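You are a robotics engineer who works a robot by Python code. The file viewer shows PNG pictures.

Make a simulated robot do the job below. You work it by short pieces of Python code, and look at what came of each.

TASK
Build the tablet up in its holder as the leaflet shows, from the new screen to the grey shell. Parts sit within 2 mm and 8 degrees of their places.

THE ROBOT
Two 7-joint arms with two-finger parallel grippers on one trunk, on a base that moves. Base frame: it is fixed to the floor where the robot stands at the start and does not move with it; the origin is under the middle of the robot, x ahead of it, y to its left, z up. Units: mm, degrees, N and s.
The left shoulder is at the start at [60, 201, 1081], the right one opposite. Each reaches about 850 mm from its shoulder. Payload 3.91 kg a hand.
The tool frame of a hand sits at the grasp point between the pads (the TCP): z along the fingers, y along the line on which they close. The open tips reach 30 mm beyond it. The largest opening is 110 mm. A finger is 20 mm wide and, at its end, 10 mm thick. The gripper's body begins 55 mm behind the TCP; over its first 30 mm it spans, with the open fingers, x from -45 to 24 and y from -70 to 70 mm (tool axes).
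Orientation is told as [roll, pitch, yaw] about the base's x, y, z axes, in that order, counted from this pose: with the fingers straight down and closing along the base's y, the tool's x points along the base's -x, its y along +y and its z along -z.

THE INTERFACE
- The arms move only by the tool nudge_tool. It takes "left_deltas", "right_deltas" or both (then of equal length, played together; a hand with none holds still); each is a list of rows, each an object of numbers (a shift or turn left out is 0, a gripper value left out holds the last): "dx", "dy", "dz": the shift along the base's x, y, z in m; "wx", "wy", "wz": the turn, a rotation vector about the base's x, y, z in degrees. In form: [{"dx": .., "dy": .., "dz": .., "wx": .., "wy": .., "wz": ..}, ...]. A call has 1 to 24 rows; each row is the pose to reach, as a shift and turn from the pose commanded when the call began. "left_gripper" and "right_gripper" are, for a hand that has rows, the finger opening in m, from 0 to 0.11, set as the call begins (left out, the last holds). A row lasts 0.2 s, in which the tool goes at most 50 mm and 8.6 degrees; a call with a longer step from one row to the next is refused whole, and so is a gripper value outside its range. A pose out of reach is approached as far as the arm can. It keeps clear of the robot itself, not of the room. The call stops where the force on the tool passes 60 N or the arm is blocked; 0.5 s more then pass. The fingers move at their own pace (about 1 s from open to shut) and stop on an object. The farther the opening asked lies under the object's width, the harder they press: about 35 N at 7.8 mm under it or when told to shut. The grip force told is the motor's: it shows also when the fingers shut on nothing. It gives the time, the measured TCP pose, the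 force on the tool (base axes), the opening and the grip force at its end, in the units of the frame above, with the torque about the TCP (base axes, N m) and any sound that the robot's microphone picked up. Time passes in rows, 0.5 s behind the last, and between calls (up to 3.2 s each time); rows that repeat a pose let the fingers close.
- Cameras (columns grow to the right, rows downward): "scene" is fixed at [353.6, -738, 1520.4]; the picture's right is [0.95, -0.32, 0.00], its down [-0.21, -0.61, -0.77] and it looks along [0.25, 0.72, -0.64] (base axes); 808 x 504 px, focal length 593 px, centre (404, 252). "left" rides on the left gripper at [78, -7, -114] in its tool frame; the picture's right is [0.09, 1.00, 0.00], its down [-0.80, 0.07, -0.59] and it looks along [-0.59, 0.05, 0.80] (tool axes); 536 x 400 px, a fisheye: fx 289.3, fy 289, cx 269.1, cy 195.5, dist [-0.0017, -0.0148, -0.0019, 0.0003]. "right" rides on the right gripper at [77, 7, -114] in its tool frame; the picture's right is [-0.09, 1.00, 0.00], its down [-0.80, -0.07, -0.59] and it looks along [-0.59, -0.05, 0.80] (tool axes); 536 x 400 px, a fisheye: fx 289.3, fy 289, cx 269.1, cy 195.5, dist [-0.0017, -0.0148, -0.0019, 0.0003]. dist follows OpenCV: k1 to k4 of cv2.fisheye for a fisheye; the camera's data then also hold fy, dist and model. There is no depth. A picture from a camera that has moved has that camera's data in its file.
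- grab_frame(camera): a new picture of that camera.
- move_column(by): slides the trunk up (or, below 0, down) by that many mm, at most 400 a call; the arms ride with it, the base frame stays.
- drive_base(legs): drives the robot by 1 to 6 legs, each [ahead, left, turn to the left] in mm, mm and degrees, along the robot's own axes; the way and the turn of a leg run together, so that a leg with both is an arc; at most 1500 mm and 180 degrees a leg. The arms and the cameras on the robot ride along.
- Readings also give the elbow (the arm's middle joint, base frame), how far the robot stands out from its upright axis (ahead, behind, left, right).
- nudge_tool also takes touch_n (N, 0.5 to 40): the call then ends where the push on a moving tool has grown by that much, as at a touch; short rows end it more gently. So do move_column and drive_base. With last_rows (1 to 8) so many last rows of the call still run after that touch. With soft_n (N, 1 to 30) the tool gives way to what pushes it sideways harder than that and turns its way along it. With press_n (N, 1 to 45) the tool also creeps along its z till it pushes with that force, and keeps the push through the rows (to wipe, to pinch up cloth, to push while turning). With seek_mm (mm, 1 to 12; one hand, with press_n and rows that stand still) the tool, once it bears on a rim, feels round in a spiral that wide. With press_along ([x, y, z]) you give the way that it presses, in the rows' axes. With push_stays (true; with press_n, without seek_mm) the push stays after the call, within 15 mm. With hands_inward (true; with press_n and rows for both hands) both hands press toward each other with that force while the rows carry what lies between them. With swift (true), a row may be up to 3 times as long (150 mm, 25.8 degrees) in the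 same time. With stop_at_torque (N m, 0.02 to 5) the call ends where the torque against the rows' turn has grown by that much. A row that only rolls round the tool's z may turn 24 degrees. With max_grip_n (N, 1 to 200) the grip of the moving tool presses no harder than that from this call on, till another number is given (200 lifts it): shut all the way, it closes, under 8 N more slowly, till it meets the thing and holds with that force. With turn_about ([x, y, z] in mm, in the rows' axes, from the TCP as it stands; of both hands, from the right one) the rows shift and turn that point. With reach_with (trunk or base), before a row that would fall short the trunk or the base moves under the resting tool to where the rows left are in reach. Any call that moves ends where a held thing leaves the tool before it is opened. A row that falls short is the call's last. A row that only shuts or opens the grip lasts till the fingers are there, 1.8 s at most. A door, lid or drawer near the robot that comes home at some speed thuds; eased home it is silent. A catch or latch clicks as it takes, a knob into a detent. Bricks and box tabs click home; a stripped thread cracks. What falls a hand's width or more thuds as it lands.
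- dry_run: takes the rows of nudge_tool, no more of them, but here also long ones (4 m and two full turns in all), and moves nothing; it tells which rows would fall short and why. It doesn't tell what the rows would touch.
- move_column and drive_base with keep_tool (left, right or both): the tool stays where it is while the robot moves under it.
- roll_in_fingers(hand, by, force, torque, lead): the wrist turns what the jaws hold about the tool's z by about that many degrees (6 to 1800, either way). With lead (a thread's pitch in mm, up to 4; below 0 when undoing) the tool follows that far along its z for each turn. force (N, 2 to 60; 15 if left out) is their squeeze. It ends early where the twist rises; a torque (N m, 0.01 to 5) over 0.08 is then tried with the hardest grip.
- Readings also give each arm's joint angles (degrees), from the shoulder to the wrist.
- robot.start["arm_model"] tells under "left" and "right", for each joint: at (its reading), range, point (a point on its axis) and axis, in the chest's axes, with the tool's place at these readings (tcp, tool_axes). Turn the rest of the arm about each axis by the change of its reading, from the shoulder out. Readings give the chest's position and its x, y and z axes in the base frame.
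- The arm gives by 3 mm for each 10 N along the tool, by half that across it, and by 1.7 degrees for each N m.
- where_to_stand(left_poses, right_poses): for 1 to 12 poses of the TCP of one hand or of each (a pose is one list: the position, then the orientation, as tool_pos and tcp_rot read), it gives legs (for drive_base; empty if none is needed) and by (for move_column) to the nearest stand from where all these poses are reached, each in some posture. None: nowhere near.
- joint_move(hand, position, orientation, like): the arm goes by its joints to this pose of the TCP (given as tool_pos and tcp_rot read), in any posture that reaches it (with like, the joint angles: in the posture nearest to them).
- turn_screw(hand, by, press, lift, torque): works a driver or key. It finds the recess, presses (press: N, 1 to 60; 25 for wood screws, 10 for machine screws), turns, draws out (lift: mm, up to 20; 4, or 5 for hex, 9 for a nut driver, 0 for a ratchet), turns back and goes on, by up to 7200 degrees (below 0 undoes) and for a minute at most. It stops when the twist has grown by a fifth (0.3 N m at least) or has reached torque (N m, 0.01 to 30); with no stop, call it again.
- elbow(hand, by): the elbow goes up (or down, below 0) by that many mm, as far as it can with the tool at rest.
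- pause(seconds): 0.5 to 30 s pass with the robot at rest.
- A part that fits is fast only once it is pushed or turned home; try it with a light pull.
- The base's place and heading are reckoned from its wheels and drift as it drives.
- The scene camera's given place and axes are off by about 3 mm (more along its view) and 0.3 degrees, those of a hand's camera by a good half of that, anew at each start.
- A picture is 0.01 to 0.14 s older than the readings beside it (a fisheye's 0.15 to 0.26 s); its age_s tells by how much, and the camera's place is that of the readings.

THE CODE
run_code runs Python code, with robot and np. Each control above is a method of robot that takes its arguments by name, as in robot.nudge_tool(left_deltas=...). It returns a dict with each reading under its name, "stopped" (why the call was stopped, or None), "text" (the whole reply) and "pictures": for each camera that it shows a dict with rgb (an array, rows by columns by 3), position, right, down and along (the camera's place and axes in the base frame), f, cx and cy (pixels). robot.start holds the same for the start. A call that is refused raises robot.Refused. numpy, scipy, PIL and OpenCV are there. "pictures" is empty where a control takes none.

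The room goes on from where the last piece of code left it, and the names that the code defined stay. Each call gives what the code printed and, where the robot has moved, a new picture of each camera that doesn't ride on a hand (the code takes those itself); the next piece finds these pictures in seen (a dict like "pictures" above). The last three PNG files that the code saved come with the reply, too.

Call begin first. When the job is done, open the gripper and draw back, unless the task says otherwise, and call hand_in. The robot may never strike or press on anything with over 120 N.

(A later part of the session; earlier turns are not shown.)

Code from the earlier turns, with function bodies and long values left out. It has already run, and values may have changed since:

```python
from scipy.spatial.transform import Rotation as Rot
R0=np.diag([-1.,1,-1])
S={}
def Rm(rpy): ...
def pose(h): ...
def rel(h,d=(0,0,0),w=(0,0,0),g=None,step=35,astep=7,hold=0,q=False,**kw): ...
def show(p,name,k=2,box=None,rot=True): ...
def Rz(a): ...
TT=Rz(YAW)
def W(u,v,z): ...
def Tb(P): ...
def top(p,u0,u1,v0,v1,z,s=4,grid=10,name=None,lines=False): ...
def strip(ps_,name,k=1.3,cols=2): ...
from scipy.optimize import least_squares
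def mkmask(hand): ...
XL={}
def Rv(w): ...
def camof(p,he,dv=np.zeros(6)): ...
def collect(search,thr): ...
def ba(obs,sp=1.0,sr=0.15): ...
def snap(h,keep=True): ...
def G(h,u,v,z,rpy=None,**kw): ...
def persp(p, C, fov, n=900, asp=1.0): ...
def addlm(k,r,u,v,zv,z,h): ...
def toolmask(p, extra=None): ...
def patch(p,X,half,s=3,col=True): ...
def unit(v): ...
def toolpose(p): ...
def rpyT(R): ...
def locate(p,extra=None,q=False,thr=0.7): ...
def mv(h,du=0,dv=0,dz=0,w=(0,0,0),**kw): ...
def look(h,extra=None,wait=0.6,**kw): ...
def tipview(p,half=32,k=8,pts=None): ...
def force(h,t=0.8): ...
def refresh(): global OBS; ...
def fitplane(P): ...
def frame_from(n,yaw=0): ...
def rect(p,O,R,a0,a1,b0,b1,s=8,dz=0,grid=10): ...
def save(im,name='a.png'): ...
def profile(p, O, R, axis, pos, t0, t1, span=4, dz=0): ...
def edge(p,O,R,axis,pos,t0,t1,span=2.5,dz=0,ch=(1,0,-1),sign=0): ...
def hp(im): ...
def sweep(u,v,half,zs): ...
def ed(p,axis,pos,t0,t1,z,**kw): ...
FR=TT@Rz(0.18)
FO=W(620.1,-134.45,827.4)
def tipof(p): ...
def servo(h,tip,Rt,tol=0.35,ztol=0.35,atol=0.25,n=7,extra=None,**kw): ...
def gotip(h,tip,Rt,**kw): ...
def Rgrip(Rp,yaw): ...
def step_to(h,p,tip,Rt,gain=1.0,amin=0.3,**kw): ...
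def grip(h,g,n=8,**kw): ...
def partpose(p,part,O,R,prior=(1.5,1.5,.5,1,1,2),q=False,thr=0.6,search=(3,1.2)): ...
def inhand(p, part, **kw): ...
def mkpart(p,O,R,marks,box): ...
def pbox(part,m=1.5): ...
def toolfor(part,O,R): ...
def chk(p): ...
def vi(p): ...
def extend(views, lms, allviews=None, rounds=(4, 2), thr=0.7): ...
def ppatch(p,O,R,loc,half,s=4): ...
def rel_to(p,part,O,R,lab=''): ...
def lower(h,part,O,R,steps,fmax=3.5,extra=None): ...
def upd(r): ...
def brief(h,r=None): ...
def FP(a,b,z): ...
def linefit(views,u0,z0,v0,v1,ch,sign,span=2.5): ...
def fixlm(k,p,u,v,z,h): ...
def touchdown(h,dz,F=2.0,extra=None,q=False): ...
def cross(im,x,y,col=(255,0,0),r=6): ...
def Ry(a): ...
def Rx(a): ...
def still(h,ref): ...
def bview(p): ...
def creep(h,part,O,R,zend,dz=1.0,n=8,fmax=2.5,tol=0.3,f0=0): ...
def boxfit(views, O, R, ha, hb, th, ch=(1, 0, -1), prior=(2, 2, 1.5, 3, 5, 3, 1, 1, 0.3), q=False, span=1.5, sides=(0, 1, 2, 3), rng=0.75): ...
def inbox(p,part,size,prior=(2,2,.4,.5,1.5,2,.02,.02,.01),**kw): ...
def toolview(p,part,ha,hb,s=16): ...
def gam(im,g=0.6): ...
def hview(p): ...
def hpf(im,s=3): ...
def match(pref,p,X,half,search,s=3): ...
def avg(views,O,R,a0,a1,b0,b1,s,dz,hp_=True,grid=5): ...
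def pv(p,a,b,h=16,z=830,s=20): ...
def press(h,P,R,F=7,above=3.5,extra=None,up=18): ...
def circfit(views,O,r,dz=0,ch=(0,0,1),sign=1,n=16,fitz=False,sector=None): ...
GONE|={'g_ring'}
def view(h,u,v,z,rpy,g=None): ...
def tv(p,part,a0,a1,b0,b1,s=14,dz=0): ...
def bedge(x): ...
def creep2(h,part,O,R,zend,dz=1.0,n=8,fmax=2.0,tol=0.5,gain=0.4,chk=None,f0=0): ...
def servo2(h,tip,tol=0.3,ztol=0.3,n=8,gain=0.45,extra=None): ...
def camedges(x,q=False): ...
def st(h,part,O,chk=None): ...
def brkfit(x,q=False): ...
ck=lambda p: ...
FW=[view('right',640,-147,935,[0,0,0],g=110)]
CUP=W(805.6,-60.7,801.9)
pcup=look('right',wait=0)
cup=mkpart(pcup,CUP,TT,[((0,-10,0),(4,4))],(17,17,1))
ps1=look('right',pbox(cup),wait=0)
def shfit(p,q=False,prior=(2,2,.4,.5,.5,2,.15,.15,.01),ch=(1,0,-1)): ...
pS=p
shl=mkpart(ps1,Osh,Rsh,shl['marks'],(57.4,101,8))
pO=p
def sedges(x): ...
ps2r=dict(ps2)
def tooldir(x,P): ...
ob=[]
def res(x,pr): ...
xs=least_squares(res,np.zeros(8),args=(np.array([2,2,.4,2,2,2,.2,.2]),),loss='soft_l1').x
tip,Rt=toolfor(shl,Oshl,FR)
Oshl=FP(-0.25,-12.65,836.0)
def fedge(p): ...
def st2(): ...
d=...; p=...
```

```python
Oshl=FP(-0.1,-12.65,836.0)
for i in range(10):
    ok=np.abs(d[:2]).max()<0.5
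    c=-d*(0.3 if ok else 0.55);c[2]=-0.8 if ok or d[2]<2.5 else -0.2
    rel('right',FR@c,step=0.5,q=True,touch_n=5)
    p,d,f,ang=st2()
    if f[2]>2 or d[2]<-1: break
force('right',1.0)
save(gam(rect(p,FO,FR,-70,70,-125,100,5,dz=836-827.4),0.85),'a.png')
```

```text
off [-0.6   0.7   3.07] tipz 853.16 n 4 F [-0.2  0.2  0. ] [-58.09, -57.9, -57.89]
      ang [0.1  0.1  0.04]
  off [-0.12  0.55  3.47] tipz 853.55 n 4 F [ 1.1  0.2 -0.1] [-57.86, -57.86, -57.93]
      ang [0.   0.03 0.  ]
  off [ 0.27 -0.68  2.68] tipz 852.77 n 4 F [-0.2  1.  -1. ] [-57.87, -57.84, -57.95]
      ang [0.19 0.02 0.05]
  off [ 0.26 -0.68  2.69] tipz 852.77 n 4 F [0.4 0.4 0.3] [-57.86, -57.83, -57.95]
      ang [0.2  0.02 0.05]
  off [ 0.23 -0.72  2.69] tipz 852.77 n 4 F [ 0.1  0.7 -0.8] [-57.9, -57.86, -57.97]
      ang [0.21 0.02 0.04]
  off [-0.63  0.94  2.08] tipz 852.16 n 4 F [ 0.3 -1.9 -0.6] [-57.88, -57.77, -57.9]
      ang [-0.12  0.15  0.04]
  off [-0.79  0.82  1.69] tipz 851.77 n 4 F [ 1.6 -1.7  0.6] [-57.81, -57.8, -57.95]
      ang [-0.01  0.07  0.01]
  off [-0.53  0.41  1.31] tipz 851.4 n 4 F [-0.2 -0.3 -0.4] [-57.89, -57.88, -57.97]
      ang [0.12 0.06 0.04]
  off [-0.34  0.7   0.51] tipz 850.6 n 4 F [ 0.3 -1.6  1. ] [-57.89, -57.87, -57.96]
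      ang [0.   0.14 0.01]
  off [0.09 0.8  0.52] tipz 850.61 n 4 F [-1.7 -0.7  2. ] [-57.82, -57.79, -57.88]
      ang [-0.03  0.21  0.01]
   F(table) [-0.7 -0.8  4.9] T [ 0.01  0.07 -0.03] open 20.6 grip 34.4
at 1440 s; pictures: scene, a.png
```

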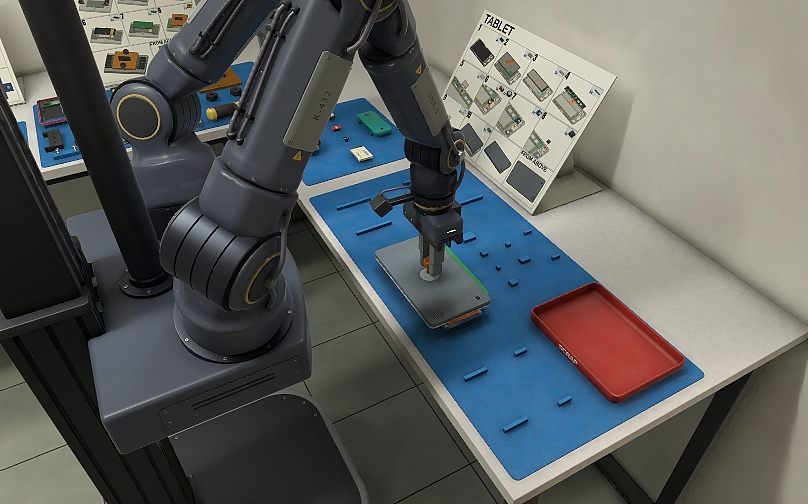

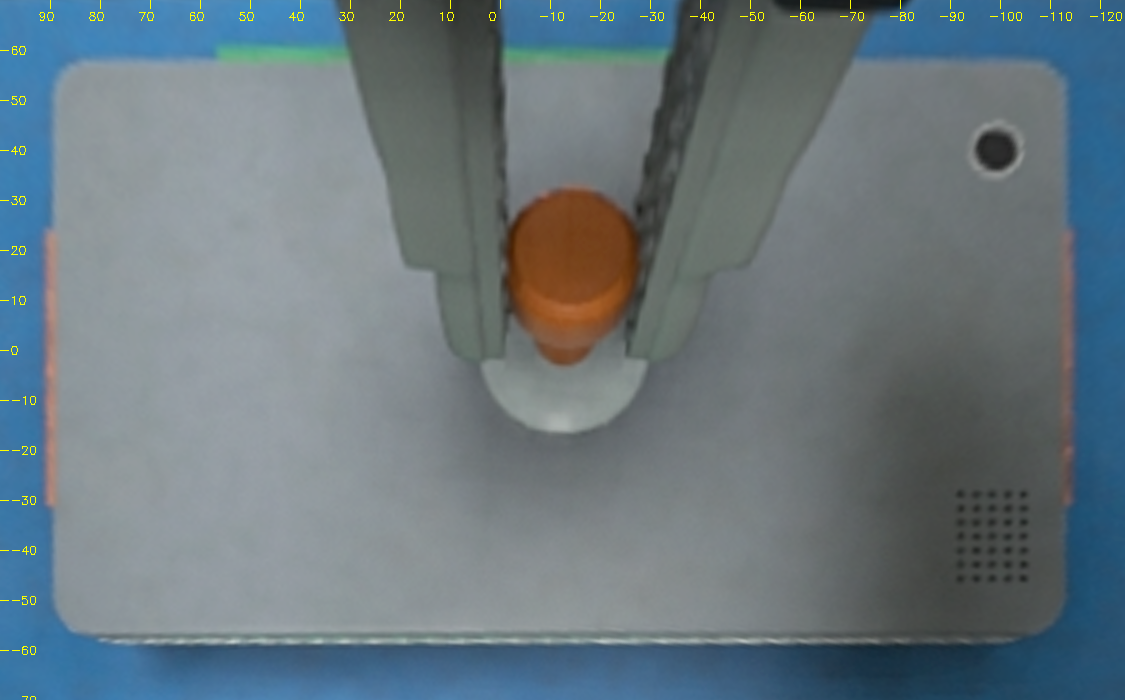

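```python
rel('right',FR@[0,-0.5,1.2],step=0.5,q=True)
p,d,f,ang=st2()
if abs(d[1])>0.45:
    rel('right',FR@[-d[0]*0.5,-d[1]*0.6,0],step=0.5,q=True);p,d,f,ang=st2()
for i in range(12):
    rel('right',FR@[0,0,-1.0],step=0.5,q=True)
    p,d,f,ang=st2()
    if f[2]>16: break
force('right',1.0)
```

```text
off [0.13 0.19 0.42] tipz 850.5 n 4 F [-2.4  1.   0.9] [-57.81, -57.8, -57.91]
      ang [0.29 0.26 0.05]
  off [ 0.16 -0.03  0.4 ] tipz 850.48 n 4 F [-3.4  2.1  1.9] [-57.83, -57.8, -57.88]
      ang [0.24 0.46 0.02]
  off [0.16 0.13 0.47] tipz 850.56 n 4 F [-2.3  2.3  1.1] [-57.84, -57.8, -57.88]
      ang [0.17 0.27 0.01]
  off [ 0.17 -0.06  0.41] tipz 850.5 n 4 F [-3.1  0.   7.8] [-57.83, -57.82, -57.91]
      ang [0.05 0.26 0.02]
  off [0.23 0.14 0.32] tipz 850.41 n 4 F [-3.6  0.2 10.9] [-57.84, -57.79, -57.88]
      ang [0.13 0.3  0.02]
  off [0.25 0.1  0.3 ] tipz 850.38 n 4 F [-3.1  1.1 13.5] [-57.83, -57.8, -57.88]
      ang [0.15 0.29 0.02]
  off [0.3  0.09 0.26] tipz 850.35 n 4 F [-3.8  0.6 16.4] [-57.8, -57.78, -57.86]
      ang [0.13 0.33 0.02]
   F(table) [-3.9  1.4 16.6] T [ 0.02  0.18 -0.02] open 20.6 grip 34.9
at 1449 s; pictures: scene
```

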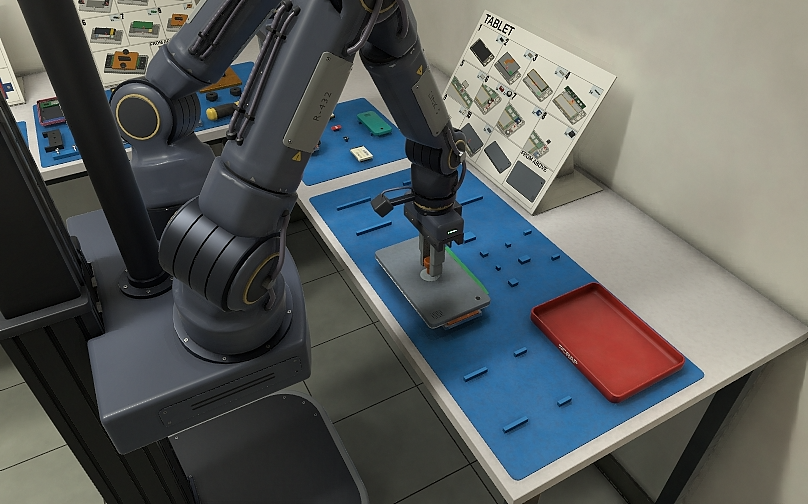

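```python
rel('right',FR@[-0.3,0,3.0],step=0.6,q=True);force('right')
G('left',600,250,960,[0,0,-45],q=True)
G('left',615,120,930,[0,-25,-90],q=True)
G('left',615,40,880,[0,-52,-90],q=True)
upd(robot.pause(seconds=0.7));L1=snap('left',False)
print(Tb(L1['position']));force('right')
save(gam(persp(L1,FP(0,88,831),140,1400,0.45),0.85),'a.png');show(L1,'b.png',2)
```

```text
F(table) [-2.  -1.6  9.9] T [-0.06  0.1   0.04] open 20.6 grip 35.1
[612.29763973 174.5350025  896.56546246]
   F(table) [-1.9 -1.  10.8] T [0.   0.08 0.04] open 20.6 grip 34.8
at 1458 s; pictures: scene, a.png, b.png
```

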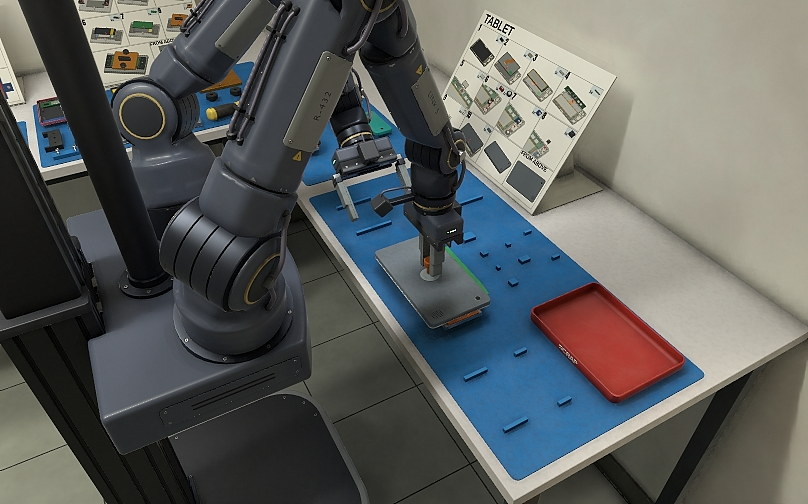

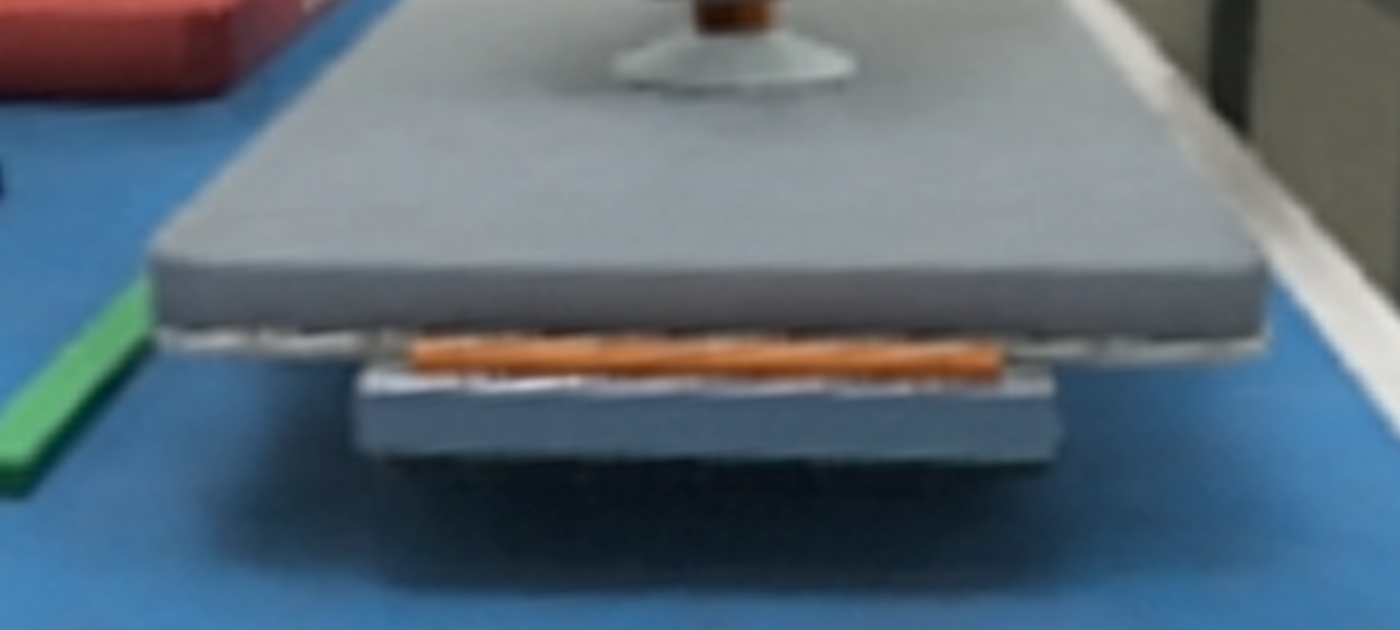

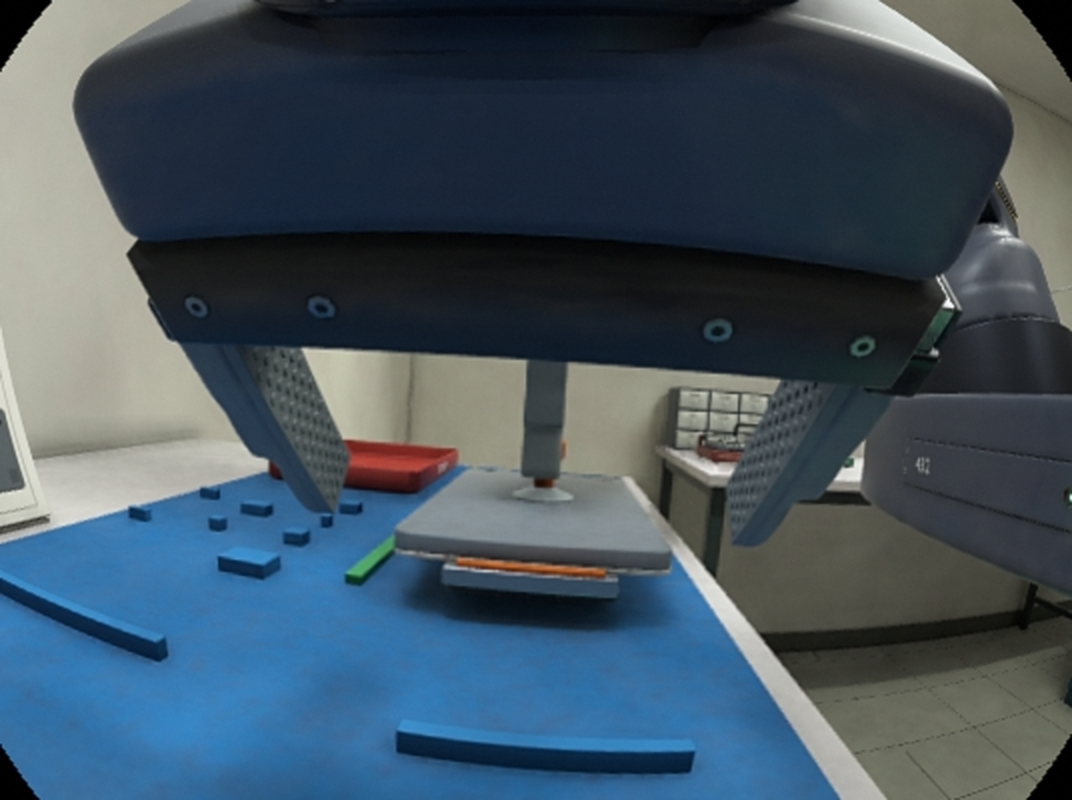

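```python
G('left',618,-30,872,[0,-52,-90],q=True,step=10)
upd(robot.pause(seconds=0.7));L2=snap('left',False)
def seam(q): return gam(persp(q,FP(0,88,831),130,1300,0.22),0.85)
ims=[seam(L2)]
for i in range(10):
    rel('right',FR@[-0.1,0,-1.0],step=0.5,q=True)
    p,d,f,ang=st2()
    if f[2]>29 or 'snap' in S['text']: break
force('right',1.0)
L3=still('left',L2);ims.append(seam(L3));save(np.vstack(ims),'a.png')
```

```text
off [0.55 0.19 0.41] tipz 850.5 n 3 F [-2.1 -1.4 10.1] [-57.73, -57.7, -57.77]
      ang [0.1  0.27 0.01]
  off [0.47 0.32 0.36] tipz 850.44 n 3 F [-1.6  0.5 12.1] [-57.78, -57.78, -57.87]
      ang [0.17 0.05 0.03]
  off [ 0.41 -0.02  0.4 ] tipz 850.49 n 4 F [-3.9  2.  17.3] [-57.85, -57.86, -57.97]
      ang [0.29 0.24 0.07]
  off [0.51 0.14 0.38] tipz 850.47 n 4 F [-1.9 -0.8 18.3] [-57.79, -57.77, -57.87]
      ang [0.16 0.08 0.03]
  off [0.49 0.1  0.38] tipz 850.46 n 4 F [-2.  -0.3 19.3] [-57.84, -57.81, -57.89]
      ang [0.16 0.08 0.03]
  off [0.54 0.12 0.34] tipz 850.42 n 4 F [-3.1 -0.4 24.6] [-57.8, -57.77, -57.87]
      ang [0.12 0.11 0.03]
  off [0.59 0.15 0.33] tipz 850.42 n 4 F [-3.8 -1.  27.7] [-57.77, -57.76, -57.85]
      ang [0.12 0.09 0.04]
  off [0.59 0.01 0.32] tipz 850.41 n 4 F [-2.4  0.2 27.2] [-57.86, -57.85, -57.95]
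      ang [0.28 0.   0.07]
  off [ 1.03 -0.07  0.38] tipz 850.47 n 4 F [-2.6 -1.7 33.3] [-57.87, -57.87, -57.99]
      ang [ 0.15 -0.11  0.09]
   F(table) [-2.3 -0.8 33.3] T [-0.09  0.18  0.03] open 20.4 grip 35.1
at 1474 s; pictures: scene, a.png
```

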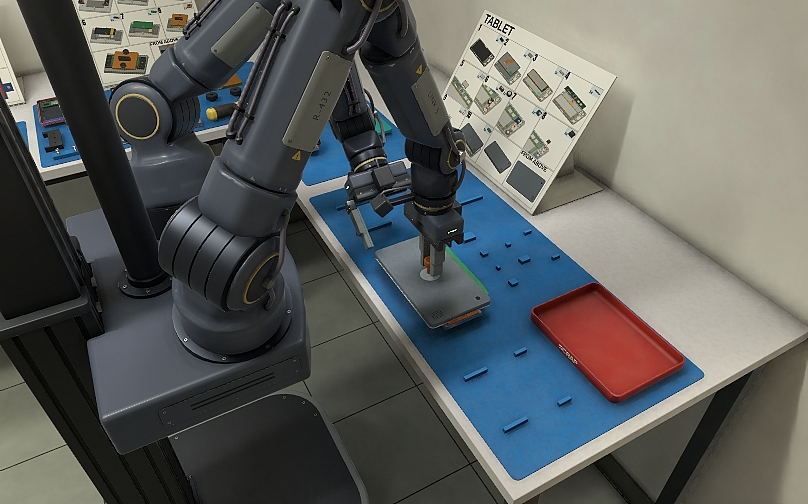

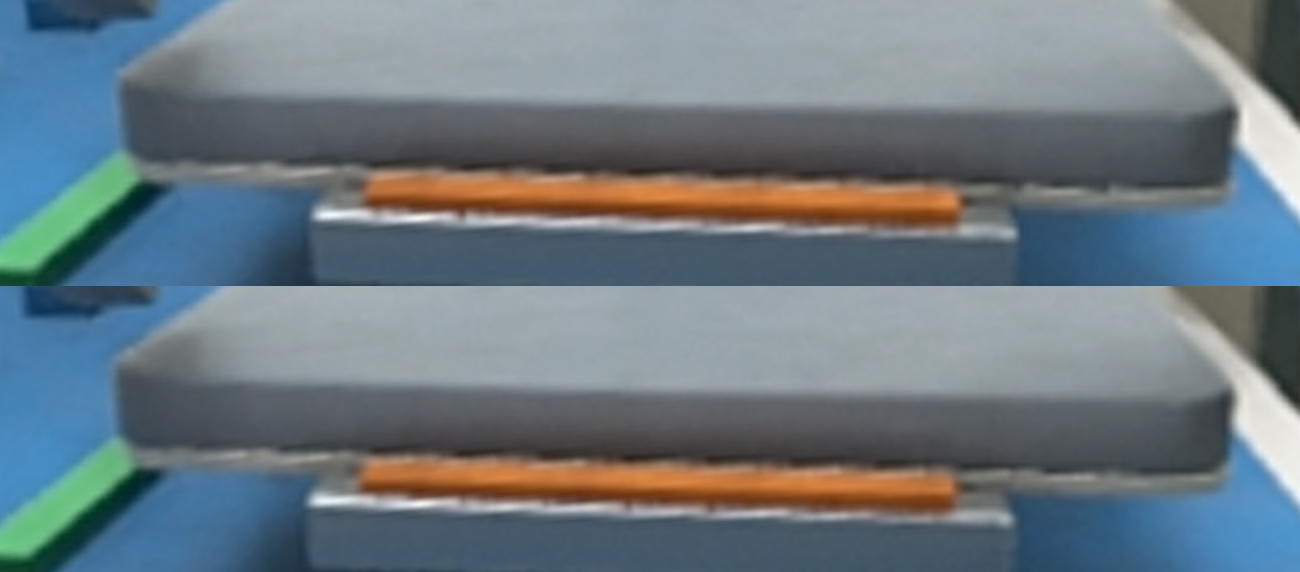

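```python
rel('right',FR@[-0.5,0,6.0],step=0.8,q=True);f=force('right')
for i in range(6):
    if f[2]<6: break
    rel('right',FR@[f[0]*0.1,f[1]*0.1,min(3,(f[2]-3)*0.25)],step=0.6,q=True);f=force('right',0.6)
RL=FR@Rm([0,-45,-90])
e=[RL@[s*10,0,0] for s in(-1,1)];lowL=min(e,key=lambda x:x[2]);print(FR.T@lowL)
PL=FP(0,58,836.4)-lowL
gotip('left',PL+[0,0,14],RL,g=64,step=6)
gotip('left',PL+[0,0,6],RL,step=2,touch_n=4)
upd(robot.pause(seconds=0.6));q=snap('left',False);show(q,'a.png',2)
t_,R_=pose('left');print(FR.T@(t_+30*R_[:,2]+lowL-FO)+[0,0,827.4]);force('left');force('right')
```

```text
F(table) [ 1.3  1.6 17.1] T [ 0.06 -0.02  0.02] open 20.4 grip 34.9
   F(table) [1.1 1.8 6.6] T [ 0.06 -0.09  0.02] open 20.4 grip 35.0
   F(table) [0.6 0.7 4.4] T [ 0.02 -0.08  0.  ] open 20.4 grip 35.1
[-0.          7.07106781 -7.07106781]
[ -0.84564886  59.02583489 842.14193978]
   F(table) [0.2 0.7 0.2] T [0.02 0.05 0.01] open 63.8 grip 0.1
   F(table) [0.4 1.2 3.6] T [ 0.02 -0.04  0.03] open 20.4 grip 34.9
at 1485 s; pictures: scene, a.png
```

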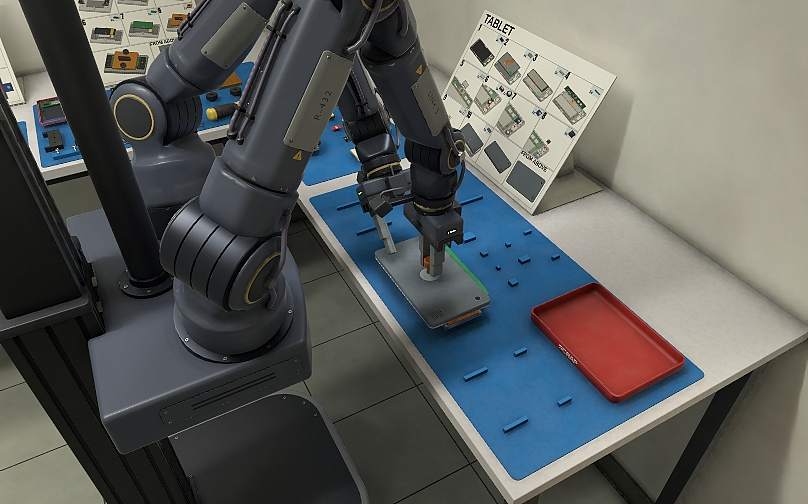

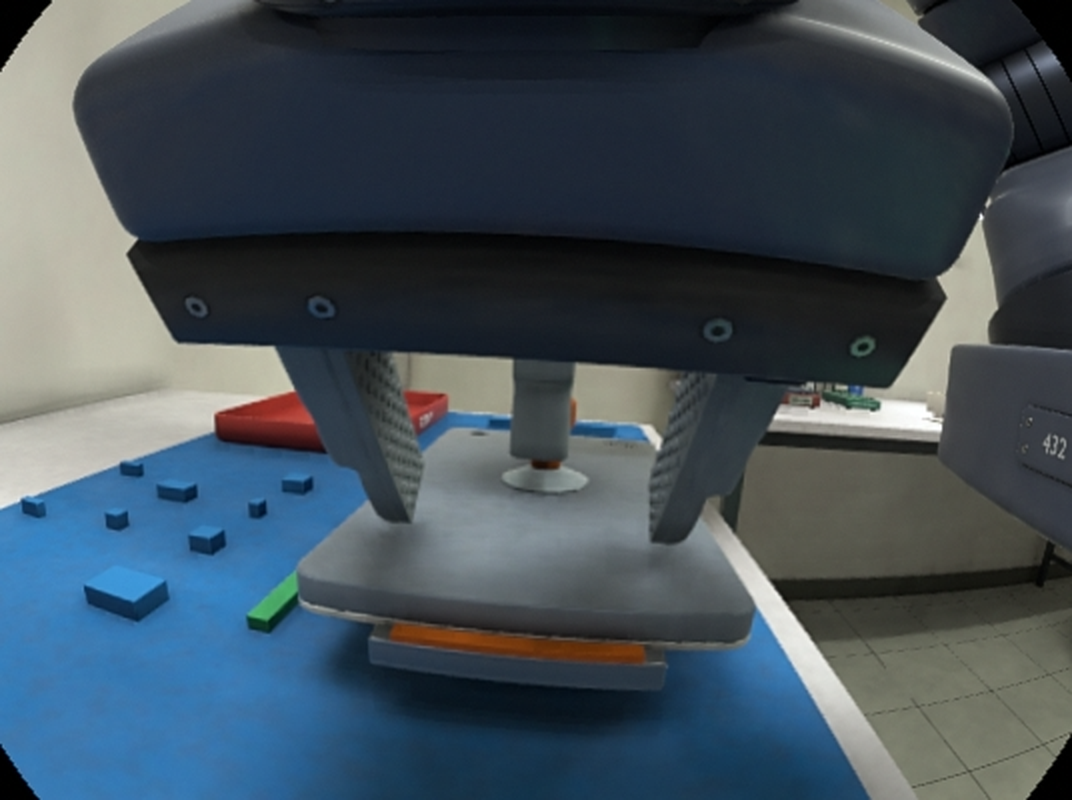

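```python
mv('left',0,0,-8,step=0.7,touch_n=3)
for i in range(14):
    mv('left',0,0,-1.0,step=0.5);f=force('left',0.5)
    if f[2]>21: break
force('right')
L4=snap('left',False);save(gam(persp(L4,FP(0,88,831),130,1300,0.3),0.85),'a.png')
```

```text
!! heard: snap
left F [-0.8  0.6  1.7] open 63.8 grip 0.3 stop stopped in row 10 (left hand): the force on the tool changed by as much as was asked; the 
   F(table) [ 0.9 -0.8  2.2] T [-0.06  0.04  0.05] open 63.5 grip 0.2
   F(table) [ 1.1 -1.   4.6] T [-0.06  0.05  0.05] open 63.5 grip 0.2
   F(table) [ 0.4 -0.2  8. ] T [-0.14  0.13  0.08] open 63.5 grip 0.0
   F(table) [ 0.6  0.4 10.9] T [-0.15  0.14  0.06] open 63.5 grip 0.1
   F(table) [ 0.9  1.9 10.6] T [-0.11  0.11  0.  ] open 63.5 grip 0.1
   F(table) [ 0.8  3.1 14.3] T [-0.16  0.15  0.01] open 63.5 grip 0.0
   F(table) [ 0.8  1.4 16.6] T [-0.18  0.15  0.01] open 63.5 grip 0.0
   F(table) [-0.5  0.6 20.8] T [-0.29  0.21  0.  ] open 63.8 grip 0.1
   F(table) [-0.1  1.1 23.9] T [-0.31  0.19  0.02] open 63.6 grip 0.1
   F(table) [ 0.4 -1.4 -2.2] T [-0.06 -0.01  0.04] open 20.4 grip 34.9
at 1497 s; pictures: scene, a.png
```

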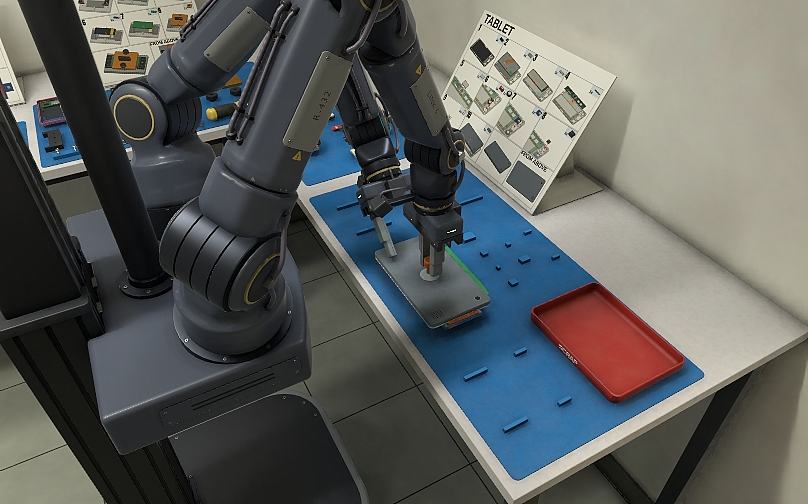

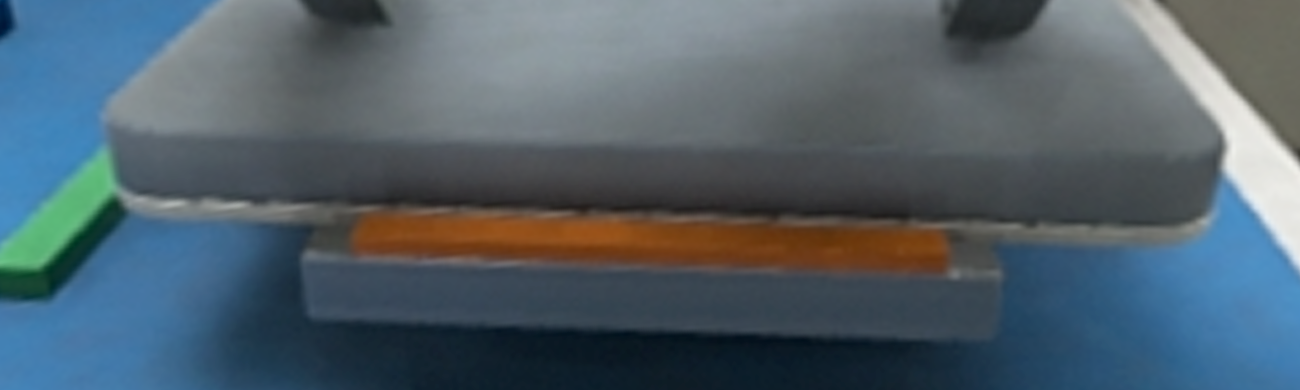

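```python
def tilt_step(ang,up=0):
    t_,R_=pose('right');piv=R_@cup['o']+TT@[0,-17,0]
    w=TT@[ang,0,0];rows=[dict(dz=up/1000*k/3,wx=w[0]*k/3,wy=w[1]*k/3,wz=w[2]*k/3) for k in(1,2,3)]
    return upd(robot.nudge_tool(right_deltas=rows,turn_about=[float(x) for x in piv]))
for i in range(4):
    r=tilt_step(1.5);f=force('right',0.5);T=Tb(S['right_ft_torque']);print('  left Fz',Tb(S['left_wrist_force']).round(1),rpyT(pose('right')[1]).round(1),r['stopped'])
    if abs(T[0])>0.9 or r['stopped']: break
L5=still('left',L4);save(gam(persp(L5,FP(0,-13,845),70,900,0.6),0.85),'a.png')
```

```text
F(table) [ 1.4  1.3 -1.1] T [ 0.02 -0.1   0.  ] open 20.4 grip 34.7
  left Fz [-0.3 -0.4 24.2] [ 1.5 -0.1  0. ] None
   F(table) [-1.1  1.3 -2.4] T [-0.06 -0.01 -0.01] open 20.4 grip 34.8
  left Fz [ 0.8  0.5 23.9] [2.5 0.  0. ] None
   F(table) [-2.   2.  -1.3] T [-0.13  0.03  0.03] open 20.4 grip 35.6
  left Fz [ 0.5 -0.9 23.8] [3.9 0.  0. ] None
   F(table) [-3.6 -0.1  1.3] T [-0.21  0.1   0.04] open 20.4 grip 35.3
  left Fz [-0.6 -0.5 23.3] [5.4 0.3 0.1] None
at 1503 s; pictures: scene, a.png
```

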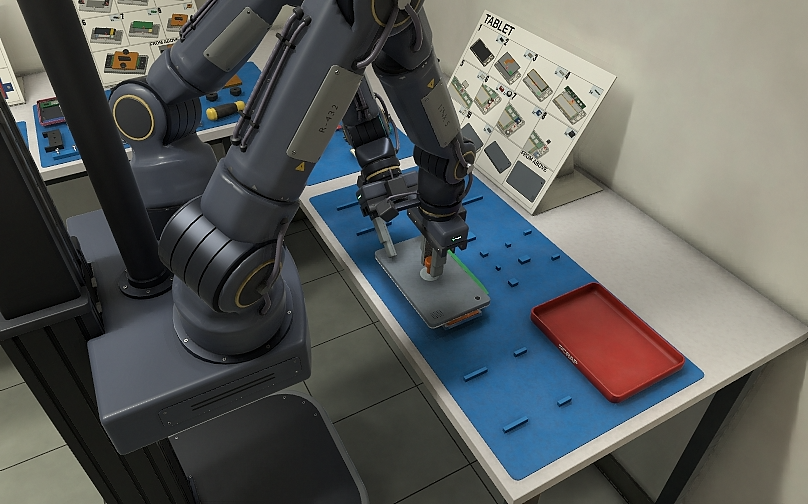

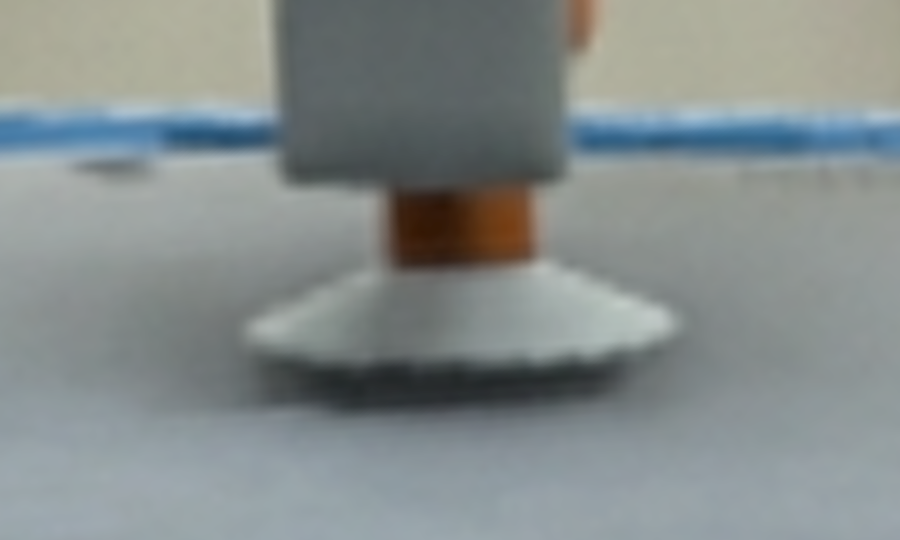

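```python
for i in range(3):
    r=tilt_step(2.0,0.3);f=force('right',0.5);T=Tb(S['right_ft_torque']);print('  left Fz',Tb(S['left_wrist_force']).round(1),rpyT(pose('right')[1]).round(1),r['stopped'])
    if abs(T[0])>0.9 or r['stopped'] or f[2]<-8: break
for i in range(5):
    if f[2]<-8: break
    mv('right',0,0,1.2,step=0.6);f=force('right',0.5)
L5=still('left',L4);save(gam(persp(L5,FP(0,-13,845),70,900,0.6),0.85),'a.png')
```

```text
F(table) [-2.6  0.6 -4.6] T [-0.2   0.03  0.  ] open 20.4 grip 34.5
  left Fz [ 0.5  0.2 23.3] [7.4 0.  0.1] None
   F(table) [-0.2 -0.5  0.2] T [-0.03  0.    0.01] open 20.4 grip 35.0
  left Fz [-0.8  0.7 22.9] [ 9.5 -0.1  0.1] None
   F(table) [ 0.4 -0.1 -1. ] T [ 0.02 -0.03  0.01] open 20.4 grip 34.7
  left Fz [-0.   0.5 24.6] [11.7  0.1  0.1] None
   F(table) [ 0.7 -0.3 -0.1] T [ 0.02  0.01 -0.03] open 20.4 grip 35.1
   F(table) [-0.   1.  -0.4] T [ 0.02 -0.01  0.01] open 20.4 grip 34.4
   F(table) [-0.3 -0.7 -0.6] T [-0.01 -0.02 -0.01] open 20.4 grip 34.6
   F(table) [-0.  -0.2  0.2] T [ 0.02 -0.01  0.  ] open 20.4 grip 34.4
   F(table) [0.1 0.5 0.8] T [-0.   -0.02  0.  ] open 20.4 grip 34.7
at 1513 s; pictures: scene, a.png
```

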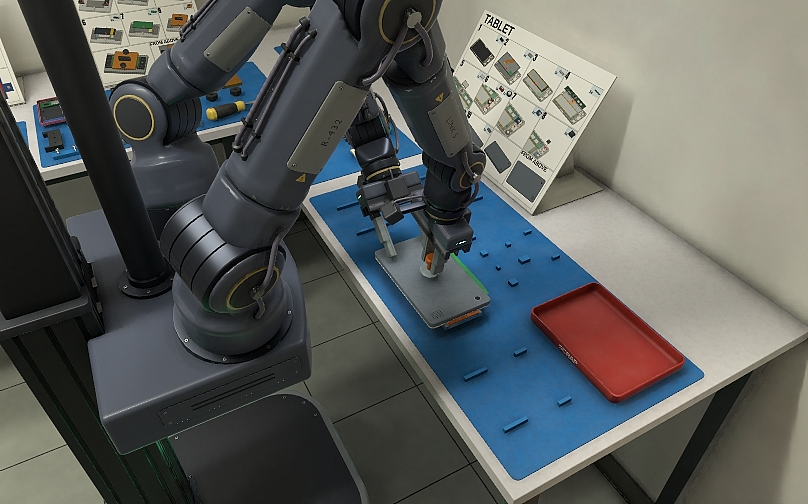

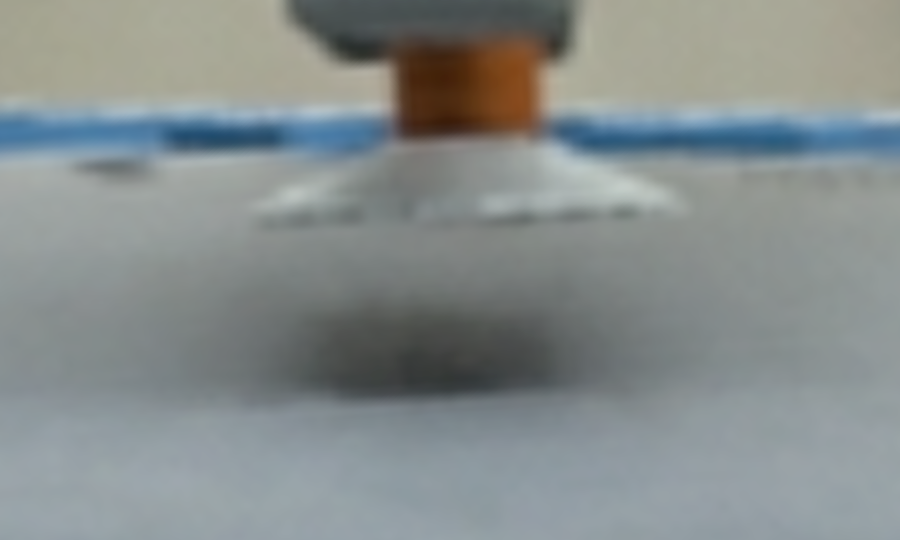

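```python
mv('right',0,-20,25,step=6)
mv('left',0,0,9,step=1.5);force('left')
mv('left',0,40,30,step=10)
G('left',615,140,940,[0,-25,-90],q=True)
G('left',600,260,980,[0,0,-45],q=True)
G('left',560,400,1020,[0,0,0],q=True,g=110)
G('right',660,-150,930,[0,0,20],q=True)
G('right',750,-90,925,[0,0,70],q=True)
tip,Rt=toolfor(cup,CUP,TT)
gotip('right',tip+[0,0,35],Rt,step=15)
for k in list(XL):
    if k.startswith(('f_','g_','s_')) and k not in('g_cl1','g_cl2') or k in('n1','frFL','frNL'): GONE.add(k)
p=servo('right',tip+[0,0,7],Rt,tol=1.0,ztol=1.2,atol=0.5,n=4,step=4,touch_n=4,extra=pbox(cup));print(p['names'])
save(np.hstack([gam(tv(x,cup,-25,25,-25,25,s=10),0.9) for x in (pcup,p)]),'a.png')
```

```text
F(table) [0.9 0.5 0.1] T [-0.01  0.02 -0.01] open 63.6 grip 0.1
  servo n 4 err [ -1.57  -1.62 -29.17] [ 0.26 -0.09  0.4 ]
  servo n 4 err [ 0.69  0.92 -0.79] [-0.11  0.01  0.18]
['b1', 'b4', 'spL', 'i_b0']
at 1532 s; pictures: scene, a.png
```

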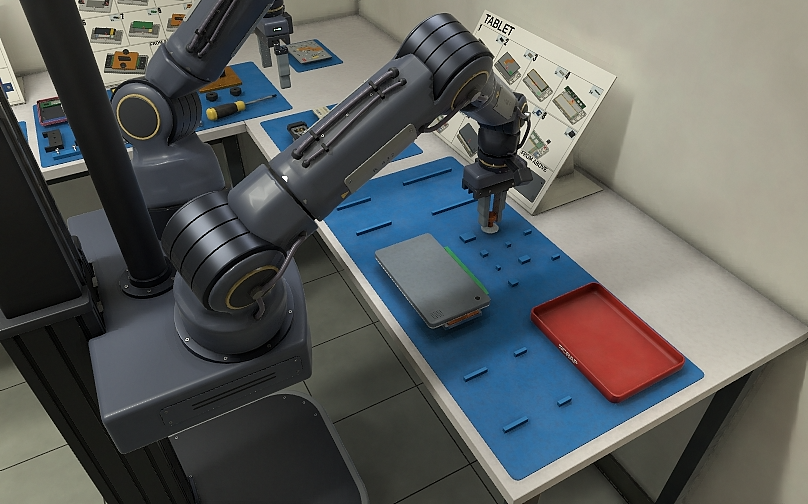

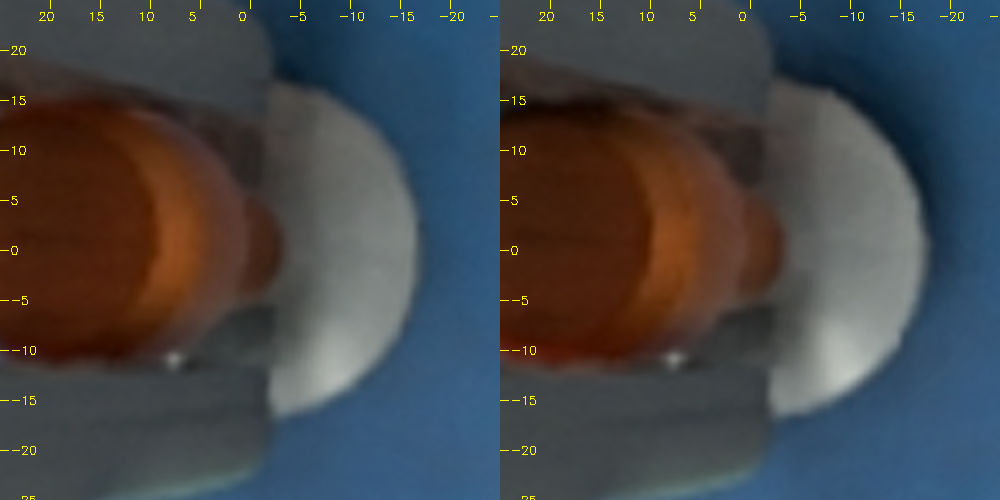

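```python
f0=force('right',0.5)
mv('right',0.5,0.7,-11,step=0.7,touch_n=2.5)
for i in range(4):
    f=force('right',0.5);p=look('right',pbox(cup),wait=0)
    if f[2]-f0[2]>1.0 or tipof(p)[2]<tip[2]+0.1: break
    mv('right',0,0,-0.6,step=0.5)
grip('right',45,n=8)
mv('right',0,0,45,step=6,touch_n=5)
mv('right',0,0,25,step=10)
p=look('right');show(p,'a.png',2)
circfit([p],CUP+[0,0,0.4],17,ch=(1,0,0),sign=-1,sector=lambda n,d:n@d<-0.1)
```

```text
F(table) [-0.2 -0.7  0.2] T [-0.01  0.01 -0.04] open 20.4 grip 34.8
right F [ 0.1  0.3 -0.2] open 20.4 grip 35.2 stop stopped in row 13 (right hand): the force on the tool changed by as much as was asked; the
   F(table) [ 0.4 -0.2  0. ] T [-0.01  0.03 -0.01] open 20.4 grip 34.9
right n 4 ok 2 tip [806.41 -60.64 815.85] rpy [-0.33 -0.04 89.75] read tip [806.  -61.  816.1] dv [-0.3 -0.7 -0.8]
right F [0.9 0.1 0.4] open 45.5 grip 0.0 stop 
right n 4 ok 3 tip [804.89 -62.19 885.18] rpy [-0.15 -0.03 89.73] read tip [804.8 -62.9 884.8] dv [-1.  -0.6  0. ]
  circle [806.46 -61.88 802.3 ] dia 33.78 n 8 mad 0.08
at 1542 s; pictures: scene, a.png
```

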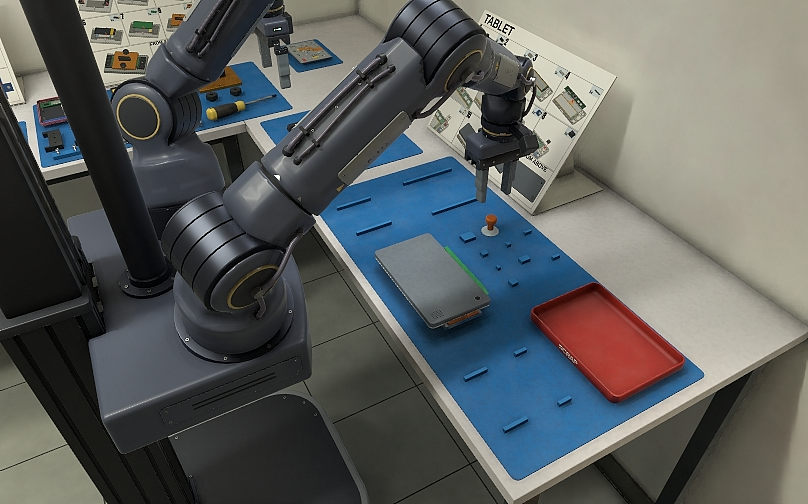

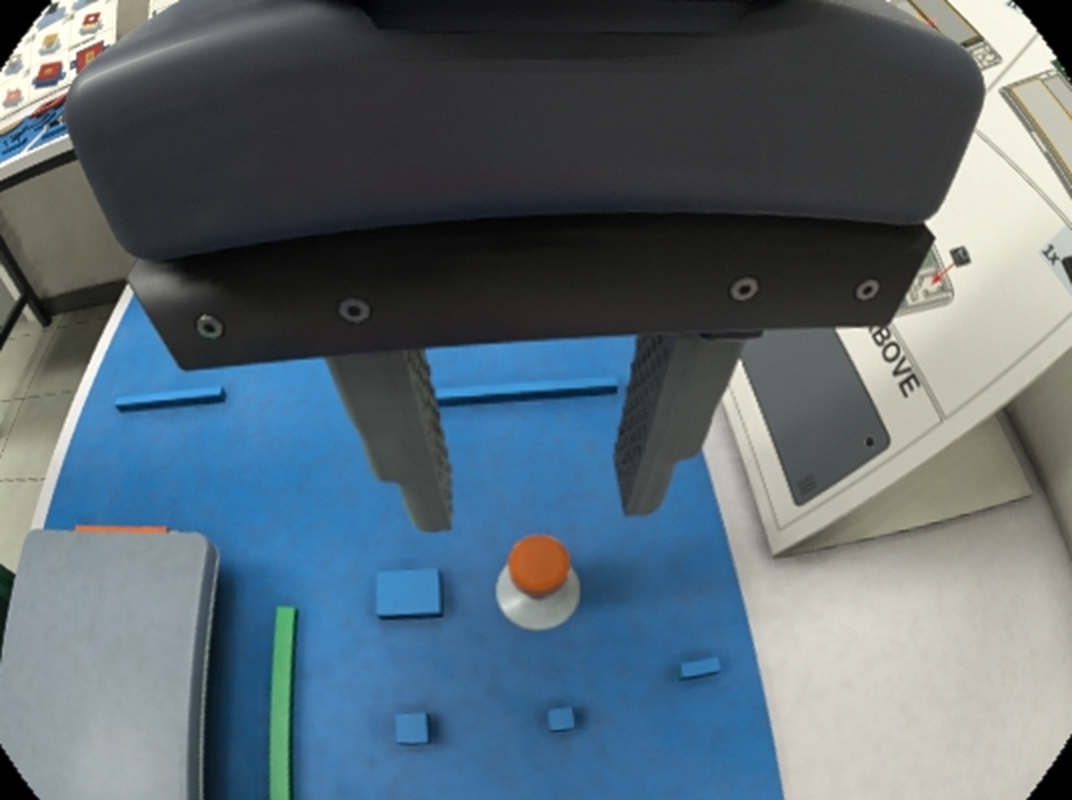

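```python
G('right',700,-150,930,[0,0,45],q=True)
G('right',645,-215,900,[0,0,0],q=True)
grip('right',0,n=8,max_grip_n=40)
def tap(a,b,F=11):
    R_=Rgrip(FR,0);P_=FP(a,b,836.4)
    gotip('right',P_+[0,0,16],R_,step=12);gotip('right',P_+[0,0,5],R_,step=4,touch_n=4)
    mv('right',0,0,-10,step=0.8,touch_n=3);zs=[]
    for i in range(8):
        mv('right',0,0,-1.2,step=0.6);r=upd(robot.pause(seconds=0.5));f=Tb(r['right_wrist_force']);t_,Rr=pose('right');zs.append((round(float((t_+30*Rr[:,2])[2]),1),round(float(f[2]),1)))
        if f[2]>F: break
    print((a,b),zs);mv('right',0,0,18,step=4)
for a,b in ((24,-80),(-28,-90),(-28,62),(28,62)): tap(a,b)
```

```text
right F [-0.4 -0.   0. ] open 0.0 grip 27.7 stop 
right F [-1.3  0.4  0.5] open 0.0 grip 27.8 stop stopped in row 5 (right hand): the force on the tool changed by as much as was asked; the 
(24, -80) [(837.3, 4.2), (837.2, 7.4), (837.2, 9.7), (837.1, 15.6)]
right F [ 0.1 -0.7  1.4] open 0.0 grip 27.8 stop stopped in row 8 (right hand): the force on the tool changed by as much as was asked; the 
(-28, -90) [(837.9, 1.6), (837.7, 7.3), (837.7, 8.1), (837.7, 10.3), (837.6, 16.0)]
right F [ 0.2 -0.6  0.8] open 0.0 grip 27.5 stop stopped in row 6 (right hand): the force on the tool changed by as much as was asked; the 
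(-28, 62) [(836.5, 4.3), (836.4, 8.2), (836.3, 13.2)]
right F [-0.5  0.2 -0.1] open 0.0 grip 27.0 stop stopped in row 12 (right hand): the force on the tool changed by as much as was asked; the
(28, 62) [(836.9, 4.2), (836.8, 6.8), (836.9, 11.4)]
at 1590 s; pictures: scene
```

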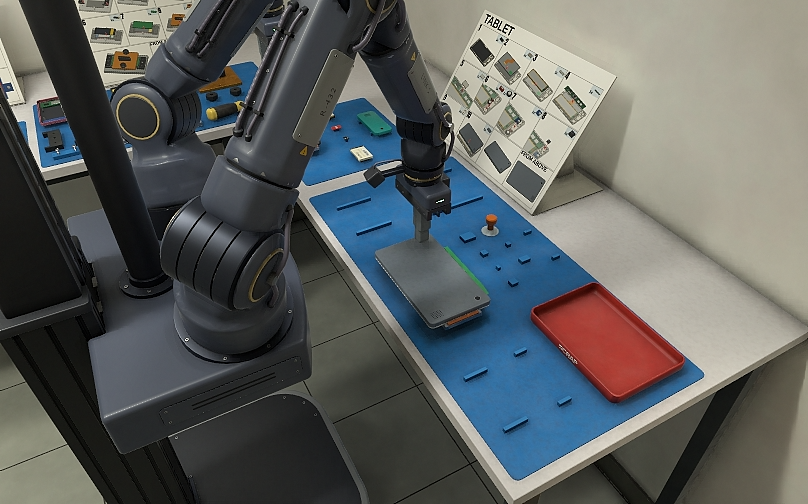

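```python
G('right',640,-147,935,[0,0,0],q=True,g=110,max_grip_n=200)
pT=view('right',640,-147,935,[0,0,0])
boxfit([pT],FP(0,-12.8,836),FR,57.3,101,8,ch=(1,0,-1),prior=(2,2,.01,.01,.01,3,1,1,.01),rng=0.75,span=2);print(Tb(FP(-0.1,-12.65,836)))
H=circfit([pT],FP(39.3,-99.5,836),4.0,ch=(1,1,1),sign=1);print('hole in frame',FR.T@(H-FO))
save(gam(rect(pT,FO,FR,-66,66,-125,100,5,dz=836-827.4),0.9),'a.png')
G('right',630,-190,920,[0,0,45],q=True);G('right',620,-215,905,[0,0,90],q=True)
G('right',618,-230,890,[0,-25,90],q=True); G('right',618,-262,872,[0,-52,90],q=True)
upd(robot.pause(seconds=0.7));q=snap('right',False)
save(gam(persp(q,FP(0,-114,831),135,1350,0.3),0.85),'b.png')
```

```text
right n 5 ok 5 tip [ 640.34 -146.99  905.23] rpy [ 0.    0.07 -0.34] read tip [ 641.  -147.5  905. ] dv [-0.2 -1.2  0.7]
  box [ 619.54 -147.8   836.  ] [-0.   -0.    0.15] size [114.97 205.41   8.  ] n 14 mad 0.16
[ 620.03974158 -147.10025173  836.        ]
  circle [ 659.25 -234.06  836.  ] dia 7.91 n 7 mad 0.06
hole in frame [ 38.83962425 -99.72938632   8.5999977 ]
at 1600 s; pictures: scene, a.png, b.png
```

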